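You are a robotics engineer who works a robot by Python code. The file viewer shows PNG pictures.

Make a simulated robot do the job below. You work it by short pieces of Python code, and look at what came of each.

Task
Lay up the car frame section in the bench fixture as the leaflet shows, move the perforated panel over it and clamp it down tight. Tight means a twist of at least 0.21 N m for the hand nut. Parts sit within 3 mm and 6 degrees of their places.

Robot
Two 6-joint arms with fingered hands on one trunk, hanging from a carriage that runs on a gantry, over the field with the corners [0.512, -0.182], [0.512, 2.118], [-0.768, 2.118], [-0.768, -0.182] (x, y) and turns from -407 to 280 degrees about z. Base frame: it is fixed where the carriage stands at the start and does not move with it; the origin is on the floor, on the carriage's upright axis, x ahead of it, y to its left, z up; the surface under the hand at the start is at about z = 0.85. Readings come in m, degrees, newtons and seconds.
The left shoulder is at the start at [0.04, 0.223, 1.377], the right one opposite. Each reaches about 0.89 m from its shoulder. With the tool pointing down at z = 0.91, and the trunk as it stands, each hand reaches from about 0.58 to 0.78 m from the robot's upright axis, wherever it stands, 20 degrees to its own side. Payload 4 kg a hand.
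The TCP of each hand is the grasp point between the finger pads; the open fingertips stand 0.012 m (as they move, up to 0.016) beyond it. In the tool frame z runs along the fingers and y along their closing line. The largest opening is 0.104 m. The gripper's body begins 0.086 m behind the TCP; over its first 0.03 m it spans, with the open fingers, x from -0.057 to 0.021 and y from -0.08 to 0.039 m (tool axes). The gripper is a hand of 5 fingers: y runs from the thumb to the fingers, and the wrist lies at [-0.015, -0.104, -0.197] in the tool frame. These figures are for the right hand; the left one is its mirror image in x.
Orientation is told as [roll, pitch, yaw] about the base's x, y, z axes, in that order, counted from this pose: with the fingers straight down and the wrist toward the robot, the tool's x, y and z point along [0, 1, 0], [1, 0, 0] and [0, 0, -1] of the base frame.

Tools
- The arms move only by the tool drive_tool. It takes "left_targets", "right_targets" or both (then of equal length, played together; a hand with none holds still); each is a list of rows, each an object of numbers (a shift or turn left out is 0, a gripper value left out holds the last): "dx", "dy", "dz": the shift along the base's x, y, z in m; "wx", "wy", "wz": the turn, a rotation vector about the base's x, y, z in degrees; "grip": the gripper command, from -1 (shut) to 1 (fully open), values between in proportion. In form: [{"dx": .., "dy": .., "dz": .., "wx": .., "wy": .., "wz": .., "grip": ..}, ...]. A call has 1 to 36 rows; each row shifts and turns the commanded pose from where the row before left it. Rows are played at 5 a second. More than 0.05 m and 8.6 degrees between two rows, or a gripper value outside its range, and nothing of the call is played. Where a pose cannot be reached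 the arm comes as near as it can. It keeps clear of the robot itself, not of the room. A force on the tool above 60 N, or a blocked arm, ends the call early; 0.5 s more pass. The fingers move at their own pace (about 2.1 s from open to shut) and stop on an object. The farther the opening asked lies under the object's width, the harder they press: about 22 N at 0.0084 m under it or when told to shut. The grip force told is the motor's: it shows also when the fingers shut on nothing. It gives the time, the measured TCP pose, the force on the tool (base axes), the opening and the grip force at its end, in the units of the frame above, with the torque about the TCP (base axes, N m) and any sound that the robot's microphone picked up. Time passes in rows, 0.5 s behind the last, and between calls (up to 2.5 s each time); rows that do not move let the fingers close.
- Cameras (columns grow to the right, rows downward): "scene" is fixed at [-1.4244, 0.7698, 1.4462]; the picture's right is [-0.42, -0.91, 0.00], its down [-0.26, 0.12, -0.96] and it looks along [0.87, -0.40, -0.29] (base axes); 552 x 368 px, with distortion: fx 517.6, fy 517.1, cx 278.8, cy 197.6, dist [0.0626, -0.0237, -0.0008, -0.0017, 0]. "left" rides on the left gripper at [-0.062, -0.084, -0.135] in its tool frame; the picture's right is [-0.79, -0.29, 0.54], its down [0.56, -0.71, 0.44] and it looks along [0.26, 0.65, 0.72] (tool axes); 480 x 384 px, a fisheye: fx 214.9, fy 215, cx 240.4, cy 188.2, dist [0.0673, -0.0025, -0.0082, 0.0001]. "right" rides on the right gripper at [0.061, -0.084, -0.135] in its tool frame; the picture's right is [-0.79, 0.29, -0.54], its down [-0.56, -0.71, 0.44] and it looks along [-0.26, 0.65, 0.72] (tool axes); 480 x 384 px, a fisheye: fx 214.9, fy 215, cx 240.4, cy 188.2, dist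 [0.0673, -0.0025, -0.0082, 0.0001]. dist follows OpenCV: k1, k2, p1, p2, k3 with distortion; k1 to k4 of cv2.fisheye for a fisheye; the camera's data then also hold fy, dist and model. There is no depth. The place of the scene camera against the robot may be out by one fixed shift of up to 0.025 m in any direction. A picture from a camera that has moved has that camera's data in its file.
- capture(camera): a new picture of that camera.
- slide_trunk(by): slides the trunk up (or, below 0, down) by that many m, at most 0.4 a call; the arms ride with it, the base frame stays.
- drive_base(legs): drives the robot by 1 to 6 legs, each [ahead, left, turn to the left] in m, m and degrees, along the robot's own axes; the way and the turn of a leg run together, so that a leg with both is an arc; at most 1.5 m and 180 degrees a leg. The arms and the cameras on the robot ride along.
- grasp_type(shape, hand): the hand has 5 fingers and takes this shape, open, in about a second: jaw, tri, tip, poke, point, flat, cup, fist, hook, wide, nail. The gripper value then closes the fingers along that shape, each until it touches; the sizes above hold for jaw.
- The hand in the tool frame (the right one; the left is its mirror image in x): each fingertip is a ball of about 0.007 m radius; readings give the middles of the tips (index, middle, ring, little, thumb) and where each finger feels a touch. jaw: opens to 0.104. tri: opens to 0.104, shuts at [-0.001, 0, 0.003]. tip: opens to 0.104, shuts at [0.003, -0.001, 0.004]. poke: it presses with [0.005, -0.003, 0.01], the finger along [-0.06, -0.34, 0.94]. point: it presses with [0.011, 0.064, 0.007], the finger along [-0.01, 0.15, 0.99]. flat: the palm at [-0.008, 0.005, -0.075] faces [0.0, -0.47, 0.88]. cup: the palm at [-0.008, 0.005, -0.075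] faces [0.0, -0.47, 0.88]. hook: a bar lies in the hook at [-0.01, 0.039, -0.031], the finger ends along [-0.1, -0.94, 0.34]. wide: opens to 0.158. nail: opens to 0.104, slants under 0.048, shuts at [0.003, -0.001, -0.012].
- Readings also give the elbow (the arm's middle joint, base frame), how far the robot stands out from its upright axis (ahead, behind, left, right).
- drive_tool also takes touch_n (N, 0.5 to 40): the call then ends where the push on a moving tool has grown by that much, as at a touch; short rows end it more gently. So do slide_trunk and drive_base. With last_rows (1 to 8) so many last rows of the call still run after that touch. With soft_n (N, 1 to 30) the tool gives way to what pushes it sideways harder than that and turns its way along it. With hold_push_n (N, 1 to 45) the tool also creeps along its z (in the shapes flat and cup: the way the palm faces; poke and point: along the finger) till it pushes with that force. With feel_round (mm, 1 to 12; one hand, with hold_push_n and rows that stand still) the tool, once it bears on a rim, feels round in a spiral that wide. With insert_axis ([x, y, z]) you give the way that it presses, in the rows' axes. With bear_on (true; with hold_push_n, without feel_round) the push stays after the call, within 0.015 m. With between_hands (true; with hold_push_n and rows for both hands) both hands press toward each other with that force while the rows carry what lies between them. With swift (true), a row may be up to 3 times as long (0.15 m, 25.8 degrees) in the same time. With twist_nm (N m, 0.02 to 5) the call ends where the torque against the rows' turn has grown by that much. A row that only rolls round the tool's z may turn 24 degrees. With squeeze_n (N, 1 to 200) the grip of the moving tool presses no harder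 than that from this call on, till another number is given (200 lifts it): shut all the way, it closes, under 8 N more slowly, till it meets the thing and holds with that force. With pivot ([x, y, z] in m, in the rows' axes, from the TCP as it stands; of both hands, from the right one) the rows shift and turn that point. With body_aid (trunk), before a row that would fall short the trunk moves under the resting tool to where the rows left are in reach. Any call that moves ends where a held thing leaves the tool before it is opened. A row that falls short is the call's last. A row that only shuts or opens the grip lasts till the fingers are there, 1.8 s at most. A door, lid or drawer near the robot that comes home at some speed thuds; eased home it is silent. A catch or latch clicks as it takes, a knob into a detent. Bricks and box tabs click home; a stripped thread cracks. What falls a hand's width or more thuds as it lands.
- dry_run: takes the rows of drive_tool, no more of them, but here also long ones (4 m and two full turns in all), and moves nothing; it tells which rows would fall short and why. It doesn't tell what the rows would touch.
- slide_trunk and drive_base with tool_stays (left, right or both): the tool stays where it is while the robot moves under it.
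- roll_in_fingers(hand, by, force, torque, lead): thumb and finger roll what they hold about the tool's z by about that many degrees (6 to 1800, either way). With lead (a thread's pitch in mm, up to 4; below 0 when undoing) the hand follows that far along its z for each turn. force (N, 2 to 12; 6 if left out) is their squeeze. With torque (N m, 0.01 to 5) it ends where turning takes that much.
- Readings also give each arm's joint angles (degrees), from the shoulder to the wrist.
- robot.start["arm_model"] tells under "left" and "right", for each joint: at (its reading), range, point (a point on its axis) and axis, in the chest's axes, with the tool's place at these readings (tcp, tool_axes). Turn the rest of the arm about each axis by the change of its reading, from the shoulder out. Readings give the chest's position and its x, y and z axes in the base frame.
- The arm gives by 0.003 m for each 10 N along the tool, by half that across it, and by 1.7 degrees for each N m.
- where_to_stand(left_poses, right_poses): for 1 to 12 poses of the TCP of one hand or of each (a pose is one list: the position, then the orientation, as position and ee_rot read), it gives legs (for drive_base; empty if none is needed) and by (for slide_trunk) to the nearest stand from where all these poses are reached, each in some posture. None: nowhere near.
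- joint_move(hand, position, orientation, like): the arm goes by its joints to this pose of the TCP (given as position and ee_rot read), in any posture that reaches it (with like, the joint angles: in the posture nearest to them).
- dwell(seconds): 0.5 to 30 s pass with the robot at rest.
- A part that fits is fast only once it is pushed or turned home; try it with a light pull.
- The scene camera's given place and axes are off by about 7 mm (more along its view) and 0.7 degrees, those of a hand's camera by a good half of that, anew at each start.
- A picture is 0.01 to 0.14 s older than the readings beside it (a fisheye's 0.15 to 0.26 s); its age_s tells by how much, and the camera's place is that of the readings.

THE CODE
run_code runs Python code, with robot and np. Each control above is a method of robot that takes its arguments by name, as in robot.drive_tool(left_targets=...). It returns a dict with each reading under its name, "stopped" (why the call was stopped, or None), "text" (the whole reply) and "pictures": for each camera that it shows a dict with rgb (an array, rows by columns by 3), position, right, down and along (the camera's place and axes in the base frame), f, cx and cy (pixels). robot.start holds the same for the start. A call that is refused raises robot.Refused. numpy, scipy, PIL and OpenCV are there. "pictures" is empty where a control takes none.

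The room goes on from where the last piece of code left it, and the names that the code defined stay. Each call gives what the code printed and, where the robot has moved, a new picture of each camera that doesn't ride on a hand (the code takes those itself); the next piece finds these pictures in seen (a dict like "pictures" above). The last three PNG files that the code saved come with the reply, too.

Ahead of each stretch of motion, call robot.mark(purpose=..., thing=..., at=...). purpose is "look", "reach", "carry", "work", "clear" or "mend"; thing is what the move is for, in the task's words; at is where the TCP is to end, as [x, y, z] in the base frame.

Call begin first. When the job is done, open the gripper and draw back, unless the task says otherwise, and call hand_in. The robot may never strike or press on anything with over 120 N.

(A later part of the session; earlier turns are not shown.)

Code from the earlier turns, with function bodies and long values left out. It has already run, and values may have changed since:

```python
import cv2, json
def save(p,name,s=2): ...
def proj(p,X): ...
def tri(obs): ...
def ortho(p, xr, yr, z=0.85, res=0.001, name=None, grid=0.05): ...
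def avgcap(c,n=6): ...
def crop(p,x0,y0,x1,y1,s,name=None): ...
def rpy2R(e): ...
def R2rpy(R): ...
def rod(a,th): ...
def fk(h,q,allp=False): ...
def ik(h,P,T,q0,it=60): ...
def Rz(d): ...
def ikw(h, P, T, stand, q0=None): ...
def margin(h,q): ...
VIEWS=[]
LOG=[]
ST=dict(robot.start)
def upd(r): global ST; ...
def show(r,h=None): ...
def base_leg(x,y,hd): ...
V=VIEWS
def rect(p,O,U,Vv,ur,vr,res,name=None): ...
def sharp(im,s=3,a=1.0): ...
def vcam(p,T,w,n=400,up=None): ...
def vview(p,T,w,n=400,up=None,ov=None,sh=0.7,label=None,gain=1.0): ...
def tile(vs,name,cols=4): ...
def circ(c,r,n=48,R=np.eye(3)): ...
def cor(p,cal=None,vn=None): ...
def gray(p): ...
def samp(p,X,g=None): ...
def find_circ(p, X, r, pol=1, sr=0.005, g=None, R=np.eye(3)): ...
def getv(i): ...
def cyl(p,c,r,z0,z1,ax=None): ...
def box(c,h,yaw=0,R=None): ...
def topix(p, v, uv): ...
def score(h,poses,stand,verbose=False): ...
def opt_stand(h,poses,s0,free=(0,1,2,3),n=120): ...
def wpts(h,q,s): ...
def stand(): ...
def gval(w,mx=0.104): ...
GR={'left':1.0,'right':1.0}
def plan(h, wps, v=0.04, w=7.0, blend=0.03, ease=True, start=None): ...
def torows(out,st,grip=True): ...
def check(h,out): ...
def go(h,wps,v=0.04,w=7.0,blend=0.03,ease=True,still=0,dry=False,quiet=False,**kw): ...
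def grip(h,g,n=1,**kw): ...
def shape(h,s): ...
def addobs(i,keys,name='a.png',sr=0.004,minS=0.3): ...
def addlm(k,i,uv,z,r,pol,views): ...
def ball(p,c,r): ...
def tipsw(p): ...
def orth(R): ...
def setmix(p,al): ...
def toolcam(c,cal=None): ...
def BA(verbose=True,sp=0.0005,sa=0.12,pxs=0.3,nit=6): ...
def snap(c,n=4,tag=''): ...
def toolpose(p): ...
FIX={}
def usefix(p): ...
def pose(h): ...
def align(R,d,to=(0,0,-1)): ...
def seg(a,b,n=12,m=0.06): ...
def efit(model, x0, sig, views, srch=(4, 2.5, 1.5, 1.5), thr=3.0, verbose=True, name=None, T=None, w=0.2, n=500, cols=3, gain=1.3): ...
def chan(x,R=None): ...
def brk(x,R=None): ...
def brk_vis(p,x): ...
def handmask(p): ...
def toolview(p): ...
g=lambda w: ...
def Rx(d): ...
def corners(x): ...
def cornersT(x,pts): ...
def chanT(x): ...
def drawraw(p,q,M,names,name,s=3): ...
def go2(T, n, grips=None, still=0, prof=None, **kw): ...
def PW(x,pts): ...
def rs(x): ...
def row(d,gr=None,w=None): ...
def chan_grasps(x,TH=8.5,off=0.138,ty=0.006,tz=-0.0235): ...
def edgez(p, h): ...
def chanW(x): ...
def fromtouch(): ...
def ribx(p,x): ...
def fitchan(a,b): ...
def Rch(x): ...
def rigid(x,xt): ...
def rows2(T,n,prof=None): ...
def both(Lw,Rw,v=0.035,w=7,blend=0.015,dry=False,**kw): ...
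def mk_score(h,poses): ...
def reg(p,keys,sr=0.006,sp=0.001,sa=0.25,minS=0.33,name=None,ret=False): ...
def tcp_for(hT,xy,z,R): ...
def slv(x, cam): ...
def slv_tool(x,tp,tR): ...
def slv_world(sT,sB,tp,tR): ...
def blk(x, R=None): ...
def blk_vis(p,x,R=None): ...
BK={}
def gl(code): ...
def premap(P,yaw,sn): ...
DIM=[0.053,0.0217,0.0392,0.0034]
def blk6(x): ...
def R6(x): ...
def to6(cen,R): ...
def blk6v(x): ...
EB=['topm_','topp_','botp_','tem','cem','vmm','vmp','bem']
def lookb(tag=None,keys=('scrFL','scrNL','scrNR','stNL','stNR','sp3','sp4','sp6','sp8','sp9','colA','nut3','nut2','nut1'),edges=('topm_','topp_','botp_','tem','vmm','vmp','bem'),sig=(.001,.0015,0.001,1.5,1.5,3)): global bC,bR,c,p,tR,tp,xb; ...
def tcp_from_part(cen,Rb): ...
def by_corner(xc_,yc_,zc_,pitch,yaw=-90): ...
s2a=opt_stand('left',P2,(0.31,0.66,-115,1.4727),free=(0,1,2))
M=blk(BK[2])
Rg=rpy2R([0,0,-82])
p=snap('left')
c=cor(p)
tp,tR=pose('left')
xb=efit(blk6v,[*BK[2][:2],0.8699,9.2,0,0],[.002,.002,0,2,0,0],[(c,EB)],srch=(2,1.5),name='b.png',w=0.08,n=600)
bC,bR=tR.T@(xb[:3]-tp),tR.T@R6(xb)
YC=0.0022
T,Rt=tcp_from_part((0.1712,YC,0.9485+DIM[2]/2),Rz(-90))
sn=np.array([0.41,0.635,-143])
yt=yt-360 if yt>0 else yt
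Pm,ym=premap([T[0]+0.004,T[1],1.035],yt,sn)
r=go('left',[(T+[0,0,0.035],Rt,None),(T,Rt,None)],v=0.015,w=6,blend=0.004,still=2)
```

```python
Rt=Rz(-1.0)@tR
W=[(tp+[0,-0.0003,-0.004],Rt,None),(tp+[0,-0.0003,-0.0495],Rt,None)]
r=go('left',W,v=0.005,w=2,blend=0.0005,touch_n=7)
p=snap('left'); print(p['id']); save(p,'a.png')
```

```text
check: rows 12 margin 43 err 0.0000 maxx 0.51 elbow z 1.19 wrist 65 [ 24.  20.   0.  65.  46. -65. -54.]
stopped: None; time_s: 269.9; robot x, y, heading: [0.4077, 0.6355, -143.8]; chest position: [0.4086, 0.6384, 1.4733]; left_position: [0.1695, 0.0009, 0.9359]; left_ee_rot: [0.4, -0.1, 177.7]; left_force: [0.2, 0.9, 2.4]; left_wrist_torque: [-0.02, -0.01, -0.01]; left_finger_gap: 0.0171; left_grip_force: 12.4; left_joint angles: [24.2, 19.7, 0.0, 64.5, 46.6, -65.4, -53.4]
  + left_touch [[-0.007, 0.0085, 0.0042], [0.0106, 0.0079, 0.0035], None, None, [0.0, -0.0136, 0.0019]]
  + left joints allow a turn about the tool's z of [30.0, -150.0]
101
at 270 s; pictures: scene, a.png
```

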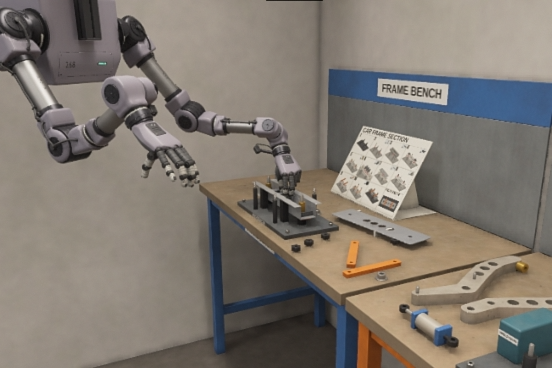

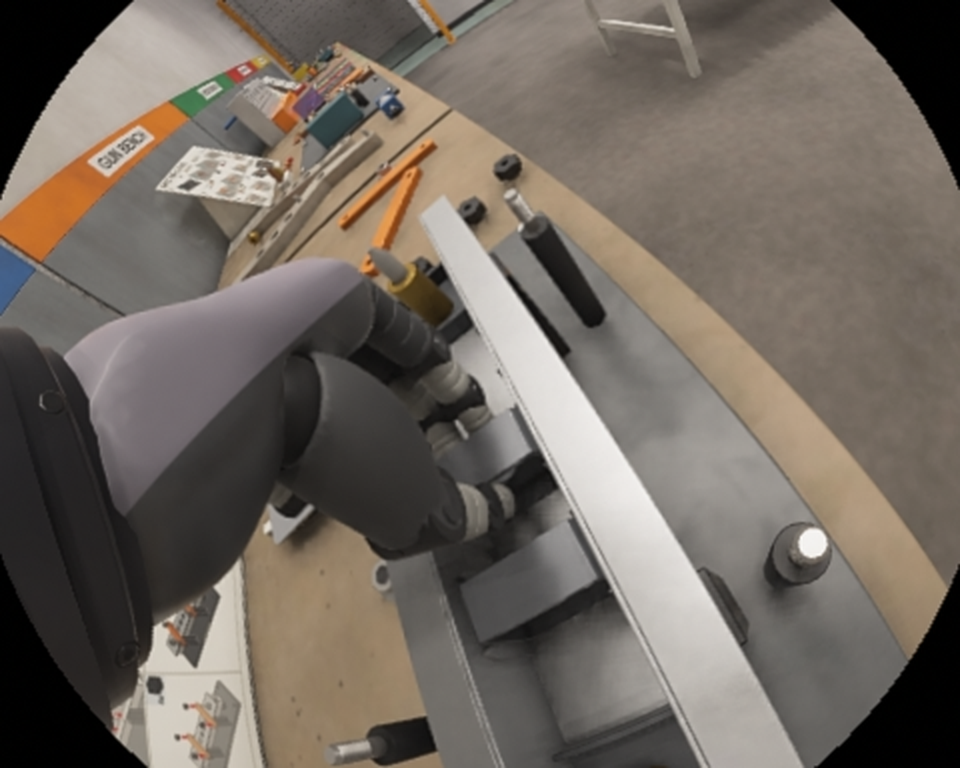

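```python
robot.mark(purpose="clear", thing="second bulkhead", at=[0.17,0.001,1.02])
FIX.pop('left',None)
r=upd(robot.drive_tool(left_targets=[dict(grip=gval(0.03))])); GR['left']=gval(0.03); show(r,'left')
p0,R0=pose('left')
r=go('left',[((p0[0],p0[1],0.975),None,None),((p0[0]+0.012,p0[1]+0.002,1.025),-178,gval(0.044))],v=0.04,blend=0.012)
robot.mark(purpose="reach", thing="third bulkhead", at=[0.6566,-0.2058,0.883])
r=upd(robot.drive_base(legs=[base_leg(0.36,0.42,-106)])); show(r)
W=[((0.645,-0.207,0.975),-138,None),((0.6555,-0.2065,0.925),-138.5,None)]
r=go('left',W,v=0.035,w=8,still=2); print(r['stands out'])
p=snap('left'); print(p['id']); save(p,'a.png')
reg(p,['scrNL','scrFL','sp5','sp1','sp2','sp3','sp4','sp7']); usefix(p); c=cor(p)
BK[3]=efit(blk,BK[3],[.002,.002,0,1,0,0,0,0],[(c,['topm','tem','vmm','vmp','bem'])],srch=(2.5,1.5))
M=blk(BK[3]); tile([vview(c,np.array(BK[3][:3])+[0,0,0.02],0.08,600,ov=list(M.values()),gain=1.6)],'b.png',1)
```

```text
stopped: None; time_s: 271.4; robot x, y, heading: [0.4077, 0.6355, -143.8]; chest position: [0.4086, 0.6384, 1.4732]; left_position: [0.1698, 0.0013, 0.934]; left_ee_rot: [0.3, -0.1, 177.7]; left_force: [-0.8, -0.2, -0.2]; left_wrist_torque: [-0.03, 0.01, 0.01]; left_finger_gap: 0.0305; left_grip_force: 0.1; left_joint angles: [24.2, 19.6, 0.0, 64.4, 46.6, -65.4, -53.5]
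  + left_mean force [-0.34, 0.29, 0.87]
  + right_mean force [0.08, -0.08, -0.17]
  + left joints allow a turn about the tool's z of [30.0, -150.0]
check: rows 4 margin 40 err 0.0000 maxx 0.51 elbow z 1.19 wrist 68 [ 19.  25.   0.  86.  46. -75. -36.]
stopped: None; time_s: 272.7; robot x, y, heading: [0.4077, 0.6355, -143.8]; chest position: [0.4087, 0.6385, 1.4732]; left_position: [0.184, 0.0031, 1.0237]; left_ee_rot: [0.1, 0.3, -178.3]; left_force: [0.1, 0.8, -0.4]; left_wrist_torque: [0.0, 0.04, 0.01]; left_finger_gap: 0.0425; left_grip_force: 0.0; left_joint angles: [19.4, 24.8, 0.0, 85.6, 45.7, -75.5, -36.4]
  + left joints allow a turn about the tool's z of [70.0, -180.0]
stopped: None; time_s: 274.9; robot x, y, heading: [0.3646, 0.4235, -106.4]; chest position: [0.3632, 0.4239, 1.4738]; left_position: [0.5685, -0.2186, 1.0227]; left_ee_rot: [0.0, 0.1, -141.1]; left_force: [0.4, 0.1, -0.1]; left_wrist_torque: [-0.03, -0.01, -0.02]; left_finger_gap: 0.0429; left_grip_force: 0.0; left_joint angles: [19.6, 24.8, 0.0, 85.2, 46.0, -75.3, -36.6]; right_position: [-0.0685, -0.0806, 1.1383]; right_ee_rot: [-0.1, 0.2, -106.3]; right_force: [0.4, -0.2, 1.3]; right_wrist_torque: [-0.01, -0.02, 0.02]; right_finger_gap: 0.1286; right_grip_force: 0.0; right_joint angles: [28.4, 0.3, 0.0, 96.3, 0.2, -88.0, 0.0]
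check: rows 6 margin 41 err 0.0000 maxx 0.74 elbow z 1.19 wrist 61 [ 18.  30.   0.  66.  57. -61. -53.]
stopped: None; time_s: 276.7; robot x, y, heading: [0.3646, 0.4231, -106.4]; chest position: [0.3635, 0.4217, 1.4734]; left_position: [0.6548, -0.2081, 0.9264]; left_ee_rot: [-0.2, 0.2, -138.2]; left_force: [-0.2, 0.6, 0.4]; left_wrist_torque: [-0.01, -0.03, 0.02]; left_finger_gap: 0.0429; left_grip_force: 0.0; left_joint angles: [17.7, 29.9, 0.0, 65.8, 56.7, -61.4, -51.9]
  + left_mean force [-0.26, -0.25, 0.0]
  + right_mean force [-0.05, 0.15, -0.19]
  + left joints allow a turn about the tool's z of [30.0, -160.0]
[0.69, 0.094, 0.579, 0.337]
102
reg 102 [-0.04  0.19  0.21  0.08  0.07 -0.03] {'scrFL': 0.1, 'sp3': 0.1, 'sp4': 0.1}
true pose [ 0.6542 -0.2074  0.9262] [  -0.2042    0.2324 -138.2   ] read [0.6548, -0.2081, 0.9264] [-0.2, 0.2, -138.2]
fit [  0.6561  -0.2062   0.8503 -47.33     0.053    0.0217   0.0392   0.0034] n 38 med px 0.15
at 277 s; pictures: scene, a.png, b.png
```

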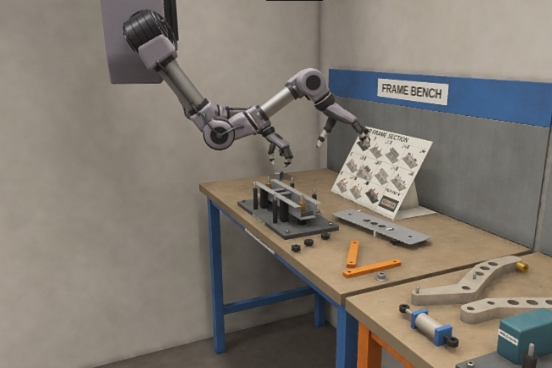

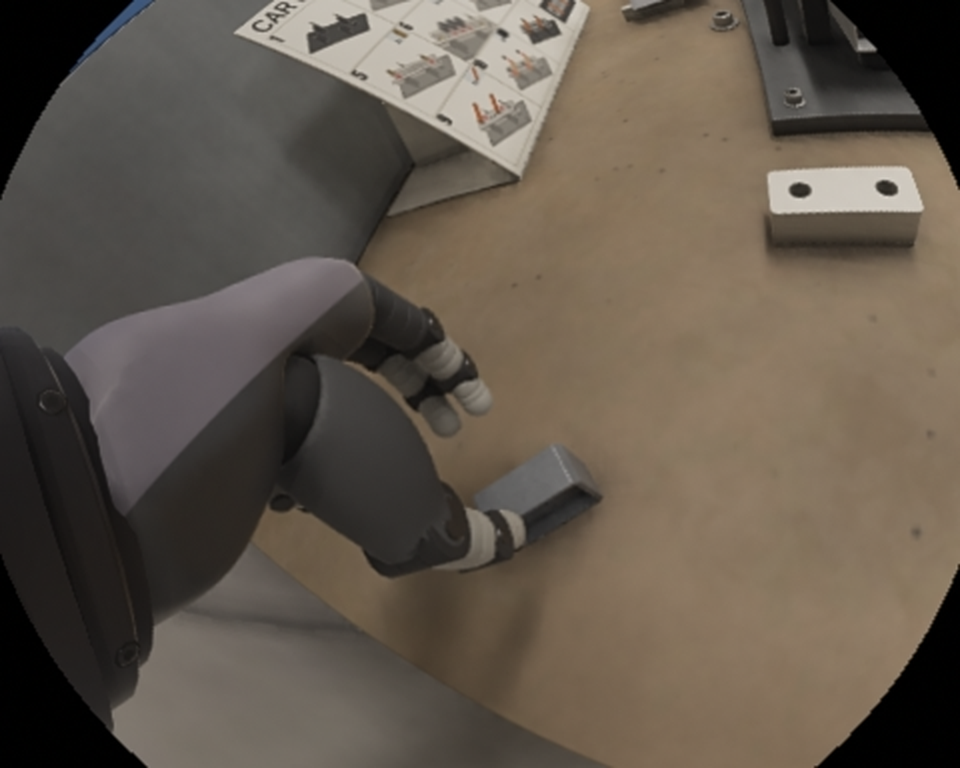

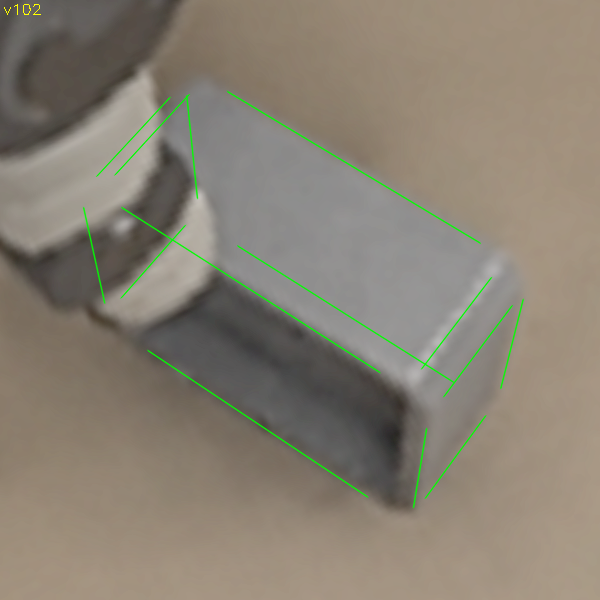

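```python
Rg=rpy2R([0,0,-138.8]); T=tcp_for([0.0,-0.001,0],BK[3][:2],0.8835,Rg); print(T)
r=go('left',[(T,Rg,None)],v=0.025)
r=grip('left',-1,n=4,squeeze_n=12)
p=snap('left'); print(p['id']); reg(p,['scrFL','sp5','sp1','sp2','sp3','sp4','sp7']); usefix(p); c=cor(p); tp,tR=pose('left')
xb=efit(blk6v,[*BK[3][:2],0.8699,-47.3,0,0],[.002,.002,0,2,0,0],[(c,EB)],srch=(2,1.5),name='b.png',w=0.08,n=600)
bC,bR=tR.T@(xb[:3]-tp),tR.T@R6(xb); print(bC,bR)
Q3=[(0.12,0.002,0.934,-182),(0.12,0.002,1.02,-182)]
QC=[(0.1535,-0.122,0.865,-150)]
s3b=opt_stand('left',Q3,(0.36,0.635,-144,1.4734),free=(0,1,2))
```

```text
[ 0.6554 -0.2068  0.8835]
check: rows 3 margin 50 err 0.0000 maxx 0.74 elbow z 1.20 wrist 57 [ 21.  27.   0.  54.  58. -57. -61.]
stopped: None; time_s: 277.7; robot x, y, heading: [0.3646, 0.4231, -106.4]; chest position: [0.3634, 0.4217, 1.4734]; left_position: [0.6552, -0.2068, 0.8845]; left_ee_rot: [0.1, -0.3, -138.8]; left_force: [-0.1, 0.6, 0.9]; left_wrist_torque: [-0.01, -0.01, 0.03]; left_finger_gap: 0.0429; left_grip_force: 0.0; left_joint angles: [21.3, 27.5, 0.0, 54.0, 58.8, -56.8, -61.5]
  + left joints allow a turn about the tool's z of [10.0, -140.0]
stopped: None; time_s: 279.9; robot x, y, heading: [0.3646, 0.4231, -106.4]; chest position: [0.3634, 0.4217, 1.4734]; left_position: [0.655, -0.2066, 0.8845]; left_ee_rot: [0.1, -0.3, -138.8]; left_force: [0.7, -0.6, 0.2]; left_wrist_torque: [0.01, -0.03, 0.0]; left_finger_gap: 0.0167; left_grip_force: 12.0; left_joint angles: [21.2, 27.5, 0.0, 54.1, 58.7, -56.8, -61.4]
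  + left_mean force [-0.07, -0.12, 0.13]
  + left_touch [[-0.0075, 0.0102, 0.0042], [0.0102, 0.0095, 0.0039], None, None, [0.0013, -0.012, 0.003]]
  + right_mean force [0.15, 0.03, 0.03]
  + left joints allow a turn about the tool's z of [10.0, -140.0]
tips [[-0.0072, 0.015, 0.0041], [0.0104, 0.0151, 0.0036], [0.0269, -0.0062, -0.063], [0.0428, -0.0093, -0.0678], [0.0008, -0.0169, 0.0032]]
103
reg 103 [ 0.37 -0.15  0.    0.01 -0.01  0.02] {'scrFL': 0.2, 'sp3': 0.1, 'sp4': 0.2}
true pose [ 0.6552 -0.2061  0.8845] [   0.1333   -0.2022 -138.739 ] read [0.655, -0.2066, 0.8845] [0.1, -0.3, -138.8]
fit [  0.6563  -0.2071   0.8699 -46.8456   0.       0.    ] n 54 med px 0.18
[ 0.0014 -0.0002  0.0146] [[ 0.9995 -0.033   0.0023]
 [-0.033  -0.9994  0.0035]
 [ 0.0022 -0.0036 -1.    ]]
stand [   0.4459    0.6178 -151.2756    1.4734]
(0.12, 0.002, 0.934, -182) 42.4 [ 25.  19.   0.  62.  43. -61. -46.] elbow [0.43 0.22 1.19]
(0.12, 0.002, 1.02, -182) 42.1 [ 23.  23.   0.  79.  43. -73. -36.] elbow [0.45 0.21 1.19]
at 280 s; pictures: scene, b.png
```

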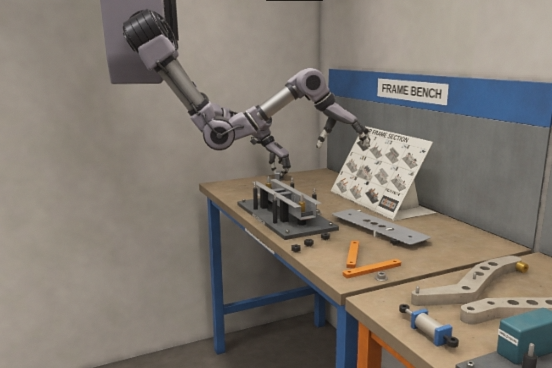

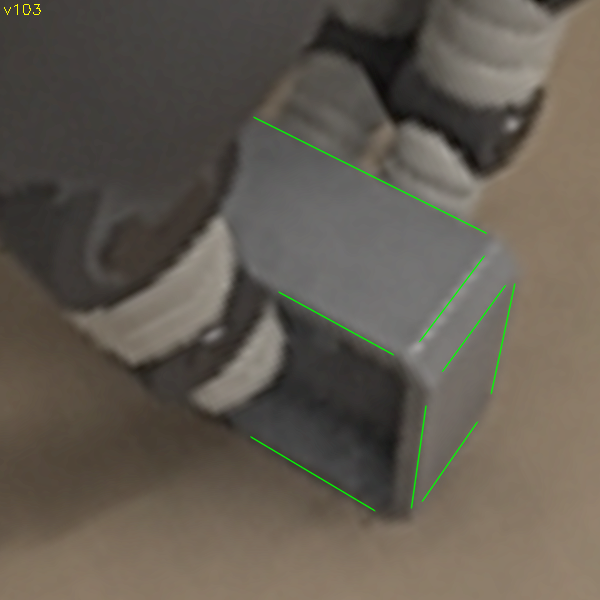

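```python
T,Rt=tcp_from_part((0.1213,YC,0.9485+DIM[2]/2),Rz(-90.8)); print(T,R2rpy(Rt))
robot.mark(purpose="carry", thing="third bulkhead", at=[float(T[0]),float(T[1]),0.934])
sn=np.array([0.36,0.635,-143]); yt=R2rpy(Rt)[2]; yt=yt-360 if yt>0 else yt
Pm,ym=premap([T[0]+0.004,T[1],1.035],yt,sn); print(Pm,ym)
r=go('left',[((tp[0]-0.003,tp[1],0.94),None,None),(Pm,ym,None)],v=0.04,w=8,blend=0.03)
r=upd(robot.drive_base(legs=[base_leg(*sn)])); show(r,'left')
r=go('left',[(T+[0,0,0.035],Rt,None),(T,Rt,None)],v=0.015,w=6,blend=0.004,still=2)
lookb(edges=EB,sig=(.0015,.0015,0.0005,1.5,1,1))
```

```text
[0.1212 0.0036 0.9827] [  0.1333  -0.2022 177.3066]
[ 0.553  -0.2247  1.035 ] -145.94261270886534
check: rows 6 margin 36 err 0.0000 maxx 0.74 elbow z 1.19 wrist 59 [ 22.  23.   0.  84.  47. -79. -41.]
stopped: None; time_s: 281.5; robot x, y, heading: [0.3646, 0.4231, -106.3]; chest position: [0.3635, 0.4218, 1.4734]; left_position: [0.5566, -0.2249, 1.0344]; left_ee_rot: [-0.1, -0.1, -145.8]; left_force: [0.3, 0.3, -0.4]; left_wrist_torque: [0.0, -0.01, -0.03]; left_finger_gap: 0.0167; left_grip_force: 12.0; left_joint angles: [22.7, 23.6, 0.0, 83.4, 47.2, -78.6, -41.1]
  + left_touch [[-0.0068, 0.0105, 0.0039], [0.0099, 0.01, 0.0046], None, None, [0.0012, -0.0113, 0.0024]]
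  + left joints allow a turn about the tool's z of [60.0, -180.0]
stopped: None; time_s: 283.9; robot x, y, heading: [0.3538, 0.6322, -142.7]; chest position: [0.3568, 0.6318, 1.4747]; left_position: [0.1256, -0.0031, 1.0347]; left_ee_rot: [-0.1, 0.0, 177.7]; left_force: [-0.1, 0.0, -1.1]; left_wrist_torque: [-0.03, -0.02, -0.01]; left_finger_gap: 0.0167; left_grip_force: 11.7; left_joint angles: [22.8, 23.6, 0.0, 83.3, 47.3, -78.6, -41.2]
  + left_touch [[-0.007, 0.01, 0.0042], [0.0098, 0.0097, 0.0038], None, None, [-0.0008, -0.0117, 0.0036]]
check: rows 5 margin 37 err 0.0000 maxx 0.46 elbow z 1.19 wrist 72 [ 22.  20.   0.  76.  46. -72. -47.]
stopped: None; time_s: 285.3; robot x, y, heading: [0.3538, 0.6326, -142.7]; chest position: [0.3569, 0.632, 1.4747]; left_position: [0.121, 0.0038, 0.9821]; left_ee_rot: [0.1, -0.2, 177.3]; left_force: [-1.0, 0.1, -1.0]; left_wrist_torque: [-0.03, 0.02, -0.03]; left_finger_gap: 0.0167; left_grip_force: 11.6; left_joint angles: [22.3, 20.6, 0.0, 75.6, 45.9, -72.4, -47.2]
  + left_mean force [-0.45, 0.01, -1.08]
  + left_touch [[-0.0069, 0.0103, 0.0046], [0.0099, 0.0095, 0.0038], None, None, [0.0005, -0.0114, 0.0028]]
  + right_mean force [0.04, 0.05, 0.15]
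  + left joints allow a turn about the tool's z of [50.0, -170.0]
104
reg 104 [-0.06 -0.05  0.05  0.01  0.06 -0.01] {'scrNR': 0.2, 'stNR': 0.1, 'sp6': 0.0, 'sp8': 0.1, 'sp9': 0.1, 'colA': 0.1, 'nut3': 0.1, 'nut2': 0.1, 'nut1': 0.1}
true pose [0.1212 0.0033 0.9811] [  0.1368  -0.2748 177.2705] read [0.121, 0.0038, 0.9821] [0.1, -0.2, 177.3]
pred [  0.1213   0.0018   0.9666 -90.8361  -0.0727  -0.0011]
fit [  0.1216   0.0021   0.9669 -90.3318   0.7293  -1.0242] n 58 med px 0.11
[array([0.122 , 0.0282, 0.9468]), array([0.1215, 0.0289, 0.986 ])]
[array([ 0.1217, -0.0247,  0.9478]), array([ 0.1212, -0.024 ,  0.987 ])]
at 285 s; pictures: scene, b.png
```

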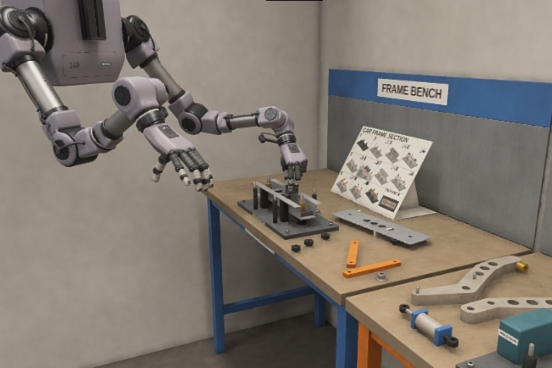

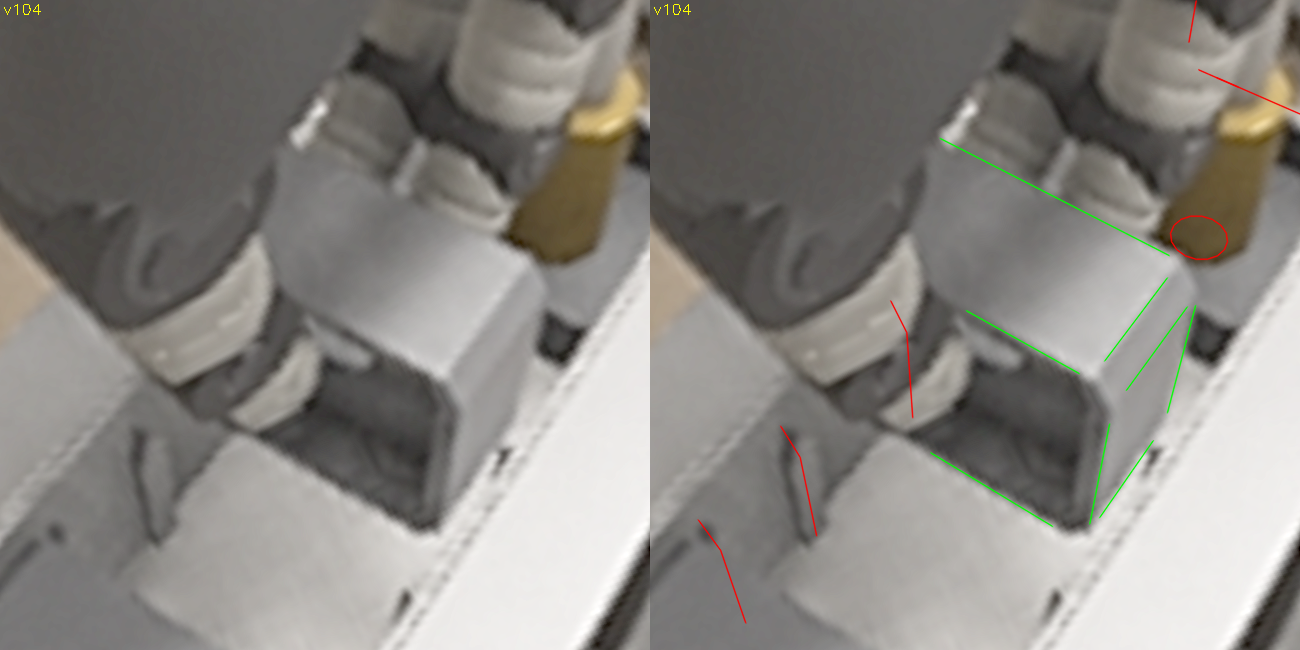

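```python
W=[(tp+[0,0.0002,-0.004],tR,None),(tp+[0,0.0002,-0.047],tR,None)]
r=go('left',W,v=0.005,w=2,blend=0.0005,touch_n=7)
p=snap('left'); print(p['id']); save(p,'a.png')
```

```text
check: rows 11 margin 42 err 0.0000 maxx 0.46 elbow z 1.19 wrist 66 [ 24.  19.   0.  66.  46. -66. -54.]
stopped: None; time_s: 287.8; robot x, y, heading: [0.3538, 0.6326, -142.7]; chest position: [0.3567, 0.6317, 1.4747]; left_position: [0.1214, 0.0053, 0.9357]; left_ee_rot: [0.1, -0.4, 177.3]; left_force: [-0.4, -1.7, -0.4]; left_wrist_torque: [0.0, 0.02, -0.01]; left_finger_gap: 0.0163; left_grip_force: 11.7; left_joint angles: [23.4, 18.8, 0.0, 66.5, 46.2, -66.5, -53.3]
  + left_touch [[-0.0073, 0.0099, 0.0044], [0.0103, 0.0101, 0.0043], None, None, [0.0013, -0.0119, 0.0024]]
  + left joints allow a turn about the tool's z of [30.0, -150.0]
105
at 288 s; pictures: scene, a.png
```

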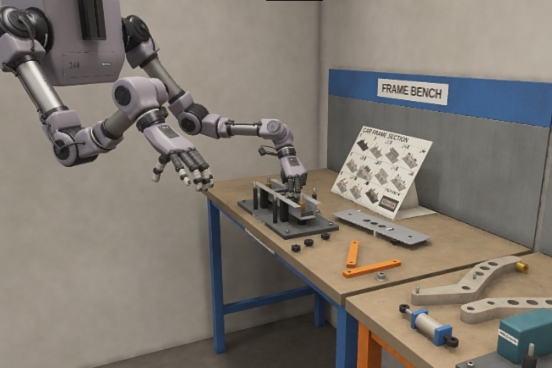

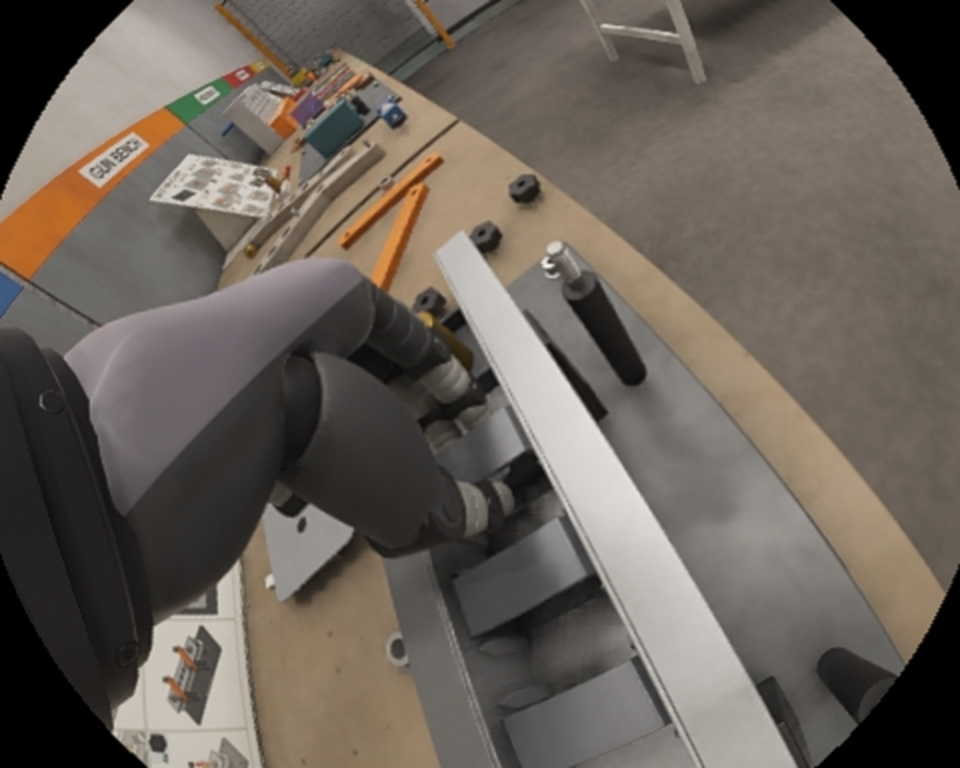

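```python
for r_ in LOG:
    if 60<r_.get('time_s',0)<156 and r_.get('left_shape')=='wide' and ('left_touch' in r_ or 'right_touch' in r_) and r_['time_s']>128:
        for h in('left','right'):
            if h+'_touch' in r_: print(r_['time_s'],h[0],r_[h+'_position'],r_[h+'_ee_rot'][1],'gap',r_[h+'_finger_gap'],r_[h+'_grip_force'],'F',r_[h+'_force'][2],'\n   tips',[t[1:] for t in r_[h+'_fingertips']],'\n   touch',[None if t is None else t[1:] for t in r_[h+'_touch']])
ts=[]
for i in (70,71,79,83,102):
    c_=cor(V[i]); ts.append(vview(c_,(-0.098,-0.21,0.87) if i in(70,71,102) else (0.03,-0.19,0.87),0.42 if i in(70,71,102) else 0.2,600,gain=1.3))
tile(ts,'a.png',3)
```

```text
129.8 l [0.5327, -0.1967, 0.8911] -8.8 gap 0.0952 22.3 F -5.5 
   tips [[0.0595, 0.0026], [0.0521, 0.0057], [0.0548, 0.0008], [0.0479, -0.0152], [-0.0579, 0.0026]] 
   touch [[0.0513, -0.004], [0.0505, -0.0024], [0.0513, -0.0035], None, [-0.0465, -0.0258]]
129.8 r [0.2572, -0.2155, 0.8924] -8.1 gap 0.0882 21.8 F -5.5 
   tips [[0.0603, 0.0016], [0.0475, 0.0048], [0.0548, 0.0005], [0.0426, -0.0126], [-0.0532, 0.002]] 
   touch [[0.0527, -0.01], [0.0523, -0.0081], [0.0531, -0.01], None, [-0.0451, -0.0304]]
131.3 l [0.531, -0.1964, 0.9151] -8.8 gap 0.0952 21.7 F -6.2 
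   tips [[0.0595, 0.0026], [0.0521, 0.0057], [0.0548, 0.0008], [0.0479, -0.0152], [-0.0583, 0.0015]] 
   touch [[0.0504, -0.0026], [0.0509, -0.0016], [0.0507, -0.001], None, [-0.0459, -0.0246]]
131.3 r [0.2569, -0.2161, 0.9091] -8.1 gap 0.0885 21.3 F -5.6 
   tips [[0.0603, 0.0016], [0.0475, 0.0048], [0.0552, 0.0019], [0.0426, -0.0126], [-0.0522, 0.0015]] 
   touch [[0.0539, -0.0089], [0.0522, -0.0074], [0.0515, -0.0086], None, [-0.0447, -0.03]]
132.8 l [0.5311, -0.1963, 0.9147] -8.7 gap 0.0964 21.3 F -5.9 
   tips [[0.0595, 0.0026], [0.0524, 0.0056], [0.0562, 0.0021], [0.0479, -0.0152], [-0.0569, 0.002]] 
   touch [[0.0519, -0.0031], [0.0518, -0.001], [0.0523, -0.0027], None, [-0.045, -0.025]]
132.8 r [0.2567, -0.2164, 0.9094] -8.1 gap 0.0892 21.9 F -6.2 
   tips [[0.0603, 0.0016], [0.049, 0.0048], [0.0552, 0.0019], [0.0426, -0.0126], [-0.052, 0.0024]] 
   touch [[0.0526, -0.0091], [0.0526, -0.0068], [0.0534, -0.0086], None, [-0.0451, -0.0296]]
134.9 l [0.531, -0.1967, 1.0388] -8.7 gap 0.0974 22.2 F -5.0 
   tips [[0.0595, 0.0026], [0.0531, 0.0051], [0.0562, 0.0021], [0.0479, -0.0152], [-0.058, 0.0016]] 
   touch [[0.0519, -0.0034], [0.0506, -0.0013], [0.0521, -0.0026], None, [-0.0455, -0.0249]]
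134.9 r [0.2564, -0.2164, 1.035] -8.1 gap 0.0894 21.6 F -5.2 
   tips [[0.0589, 0.0026], [0.049, 0.0048], [0.0552, 0.0015], [0.0426, -0.0126], [-0.052, 0.0024]] 
   touch [[0.0527, -0.0087], [0.052, -0.0071], [0.0529, -0.0097], None, [-0.0455, -0.0306]]
141.5 l [0.3107, -0.0024, 1.0398] -8.7 gap 0.0973 21.9 F -5.3 
   tips [[0.0595, 0.0026], [0.0529, 0.0062], [0.0562, 0.0021], [0.0479, -0.0152], [-0.058, 0.0016]] 
   touch [[0.0523, -0.0031], [0.0512, -0.0016], [0.052, -0.0031], None, [-0.0452, -0.025]]
141.5 r [0.0367, -0.0048, 1.0351] -8.1 gap 0.089 22.0 F -5.6 
   tips [[0.0589, 0.0026], [0.049, 0.0048], [0.0564, 0.0015], [0.0426, -0.0126], [-0.052, 0.0024]] 
   touch [[0.0529, -0.0083], [0.052, -0.0069], [0.0532, -0.0089], None, [-0.0455, -0.0291]]
143.0 l [0.3104, -0.002, 1.0399] -8.9 gap 0.0962 22.2 F -5.3 
   tips [[0.0595, 0.0026], [0.0529, 0.0062], [0.0554, 0.0018], [0.0479, -0.0152], [-0.058, 0.0016]] 
   touch [[0.0511, -0.0026], [0.0513, 0.0], [0.051, -0.0024], None, [-0.0461, -0.0251]]
143.0 r [0.0367, -0.0047, 1.0346] -8.0 gap 0.0895 21.7 F -5.2 
   tips [[0.0589, 0.0026], [0.049, 0.0048], [0.055, 0.001], [0.0426, -0.0126], [-0.052, 0.0024]] 
   touch [[0.053, -0.0091], [0.0513, -0.007], [0.0537, -0.009], None, [-0.045, -0.0292]]
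145.2 l [0.3084, 0.002, 1.0081] -13.4 gap 0.0956 22.2 F -5.3 
   tips [[0.0576, 0.003], [0.0529, 0.0062], [0.0554, 0.0018], [0.0479, -0.0152], [-0.058, 0.0016]] 
   touch [[0.0509, -0.0007], [0.0505, 0.0009], [0.0505, -0.0002], None, [-0.0478, -0.0245]]
145.2 r [0.0336, 0.0035, 1.0022] -12.9 gap 0.0896 22.2 F -5.9 
   tips [[0.0589, 0.0026], [0.049, 0.0048], [0.056, 0.0002], [0.0426, -0.0126], [-0.052, 0.0024]] 
   touch [[0.053, -0.0087], [0.0515, -0.0064], [0.0531, -0.0094], None, [-0.0447, -0.0302]]
150.8 l [0.3097, 0.001, 0.9312] -13.4 gap 0.0948 22.2 F -3.8 
   tips [[0.0576, 0.003], [0.0519, 0.0047], [0.0554, 0.0018], [0.0479, -0.0152], [-0.0575, 0.0018]] 
   touch [[0.0513, -0.0022], [0.0507, -0.0002], [0.0507, -0.0002], None, [-0.0471, -0.0231]]
150.8 r [0.0343, 0.0028, 0.924] -13.0 gap 0.0893 21.9 F -4.7 
   tips [[0.0589, 0.0026], [0.049, 0.0048], [0.056, 0.0002], [0.0426, -0.0126], [-0.052, 0.0024]] 
   touch [[0.0527, -0.0091], [0.0523, -0.007], [0.0526, -0.0078], None, [-0.0451, -0.0294]]
151.7 l [0.3098, 0.0003, 0.9299] -13.6 gap 0.0946 21.4 F 1.4 
   tips [[0.0576, 0.003], [0.0519, 0.0047], [0.0536, 0.0008], [0.0479, -0.0152], [-0.0578, 0.0018]] 
   touch [[0.0509, -0.0021], [0.0495, -0.0011], [0.05, 0.0], None, [-0.0468, -0.0255]]
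151.7 r [0.0344, 0.0019, 0.923] -13.3 gap 0.0894 21.8 F 1.9 
   tips [[0.0589, 0.0026], [0.049, 0.0048], [0.056, 0.0002], [0.0426, -0.0126], [-0.052, 0.0024]] 
   touch [[0.0534, -0.0085], [0.0525, -0.0064], [0.0525, -0.0074], None, [-0.0448, -0.0306]]
at 288 s; pictures: a.png
```

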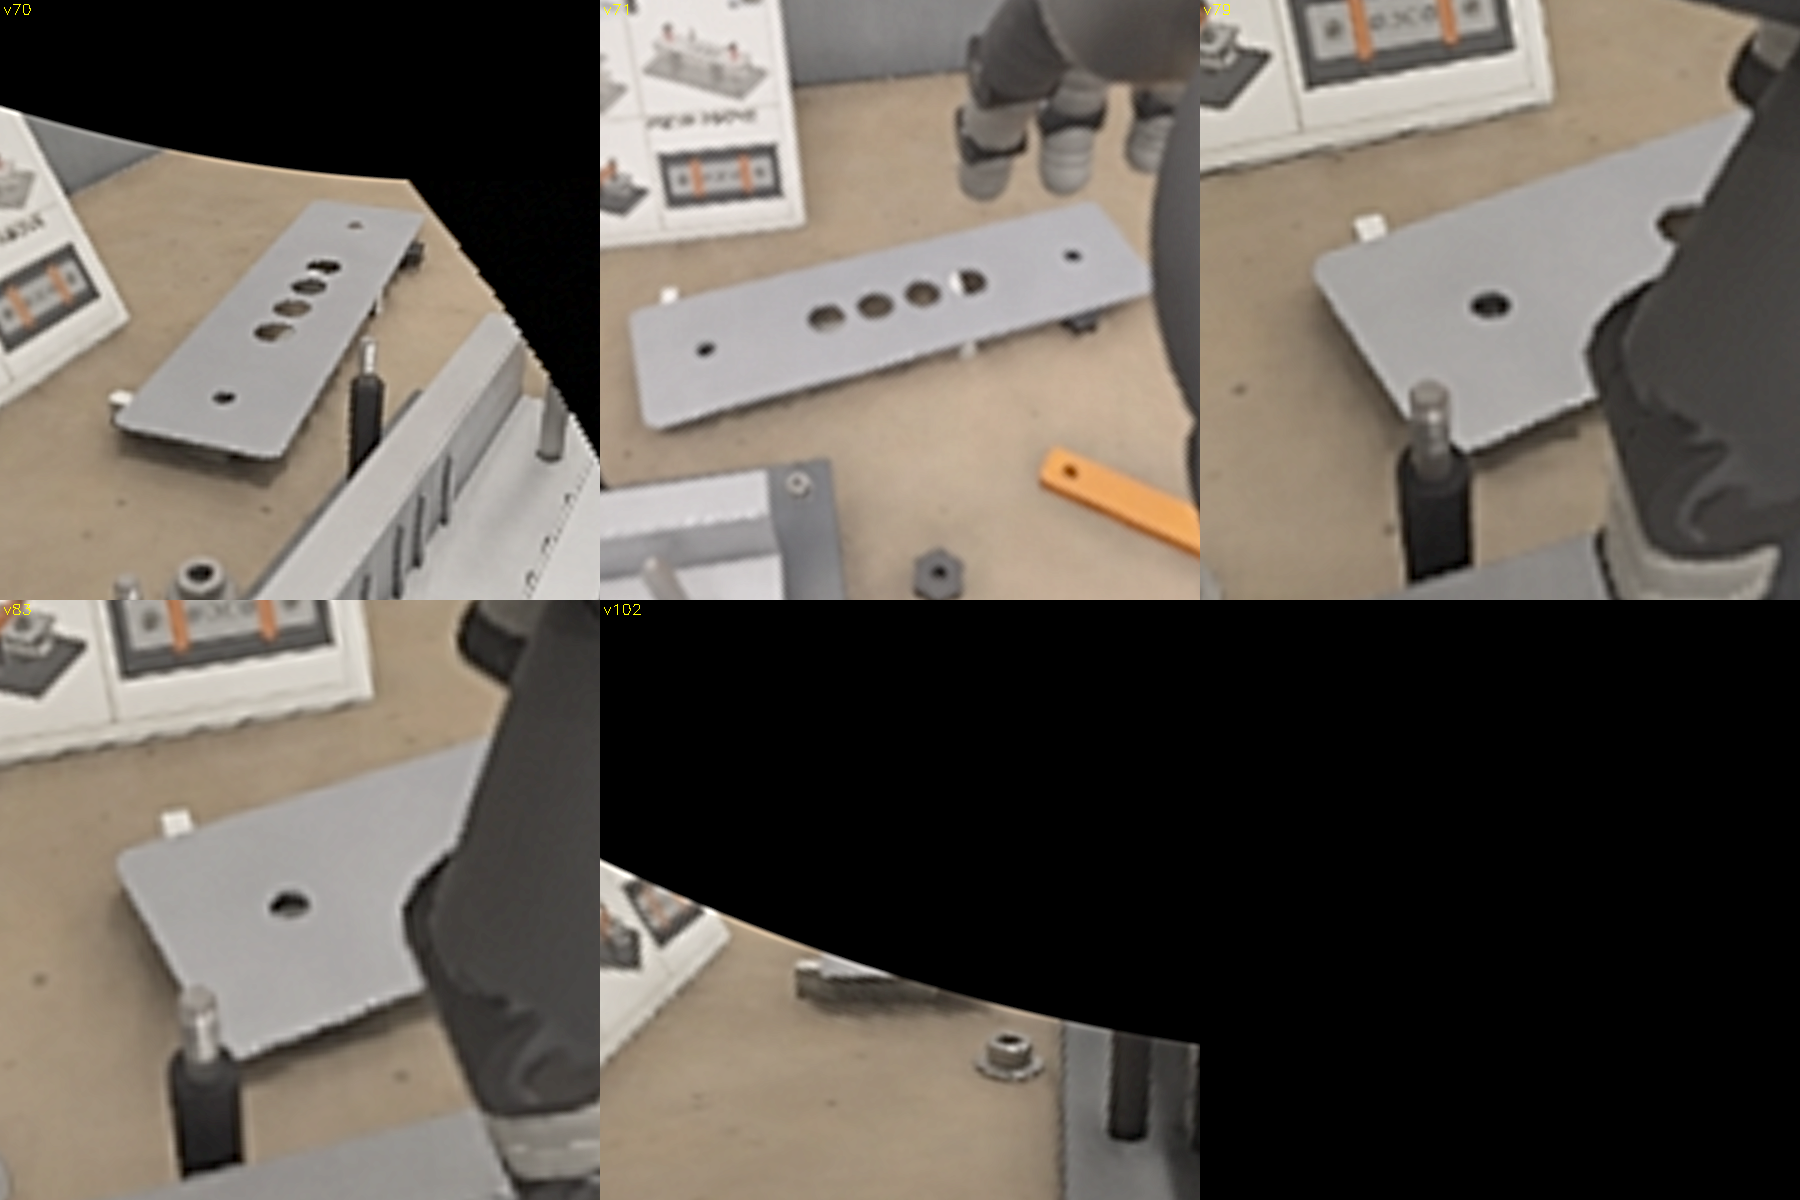

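```python
ims=[]
for i in (70,71,79,83):
    c_=cor(V[i]); im=ortho(c_,(-0.32,0.13),(-0.32,-0.1),z=0.871,res=0.0005,grid=0.05); cv2.putText(im,'v%d'%i,(40,40),0,0.7,(255,0,0),2); ims.append(im)
tile(ims,'a.png',2)
cand=[]
for v_ in VIEWS:
    if v_['cam']=='scene': continue
    c_=cor(v_); uv=proj(c_,np.array([[0.06,-0.24,0.87],[-0.15,-0.17,0.87],[-0.2,-0.19,0.868]])); hm=handmask(v_)
    ok=[(0<u<479 and 0<w<383 and np.hypot(u-240,w-190)<235 and not hm[int(w),int(u)]) for u,w in uv]
    if any(ok): cand.append((v_['id'],v_['cam'][0],''.join('xo'[int(k)] for k in ok),round(float(np.linalg.norm(c_['position']-[-0.05,-0.2,0.87])),2)))
print(cand)
```

```text
[(3, 'r', 'oxx', 0.45), (4, 'l', 'ooo', 0.48), (5, 'r', 'ooo', 0.49), (10, 'l', 'ooo', 0.46), (11, 'l', 'xoo', 0.42), (12, 'l', 'xoo', 0.4), (13, 'l', 'xoo', 0.4), (14, 'l', 'xoo', 0.39), (15, 'l', 'xoo', 0.38), (18, 'l', 'oxx', 0.48), (19, 'l', 'oxx', 0.48), (20, 'l', 'oxx', 0.47), (21, 'l', 'oxx', 0.48), (22, 'l', 'oxx', 0.48), (23, 'l', 'oxx', 0.46), (24, 'l', 'oxx', 0.47), (39, 'r', 'oxo', 0.5), (41, 'r', 'ooo', 0.41), (43, 'r', 'oxx', 0.39), (45, 'r', 'oxx', 0.39), (47, 'r', 'oxx', 0.39), (49, 'r', 'oxx', 0.39), (51, 'r', 'oxx', 0.4), (53, 'r', 'oxx', 0.38), (55, 'r', 'oxx', 0.4), (57, 'r', 'oxx', 0.39), (59, 'r', 'oxx', 0.39), (61, 'r', 'oxx', 0.4), (63, 'r', 'oxx', 0.4), (64, 'l', 'oxx', 0.51), (65, 'r', 'oxx', 0.43), (66, 'l', 'oxx', 0.5), (67, 'r', 'oxx', 0.42), (68, 'l', 'oxx', 0.47), (69, 'r', 'oxx', 0.38), (70, 'l', 'oxx', 0.63), (71, 'r', 'oox', 0.53), (72, 'l', 'oxx', 0.7), (73, 'l', 'oxx', 0.7), (79, 'l', 'oxx', 0.41), (80, 'l', 'oxx', 0.36), (81, 'l', 'oxx', 0.6), (83, 'l', 'oxx', 0.43), (84, 'l', 'oxx', 0.38), (87, 'l', 'xxo', 0.58), (88, 'l', 'xoo', 0.55), (89, 'l', 'oxx', 0.56), (102, 'l', 'oxx', 0.76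), (104, 'l', 'oxx', 0.44), (105, 'l', 'oxx', 0.42)]
at 288 s; pictures: a.png
```

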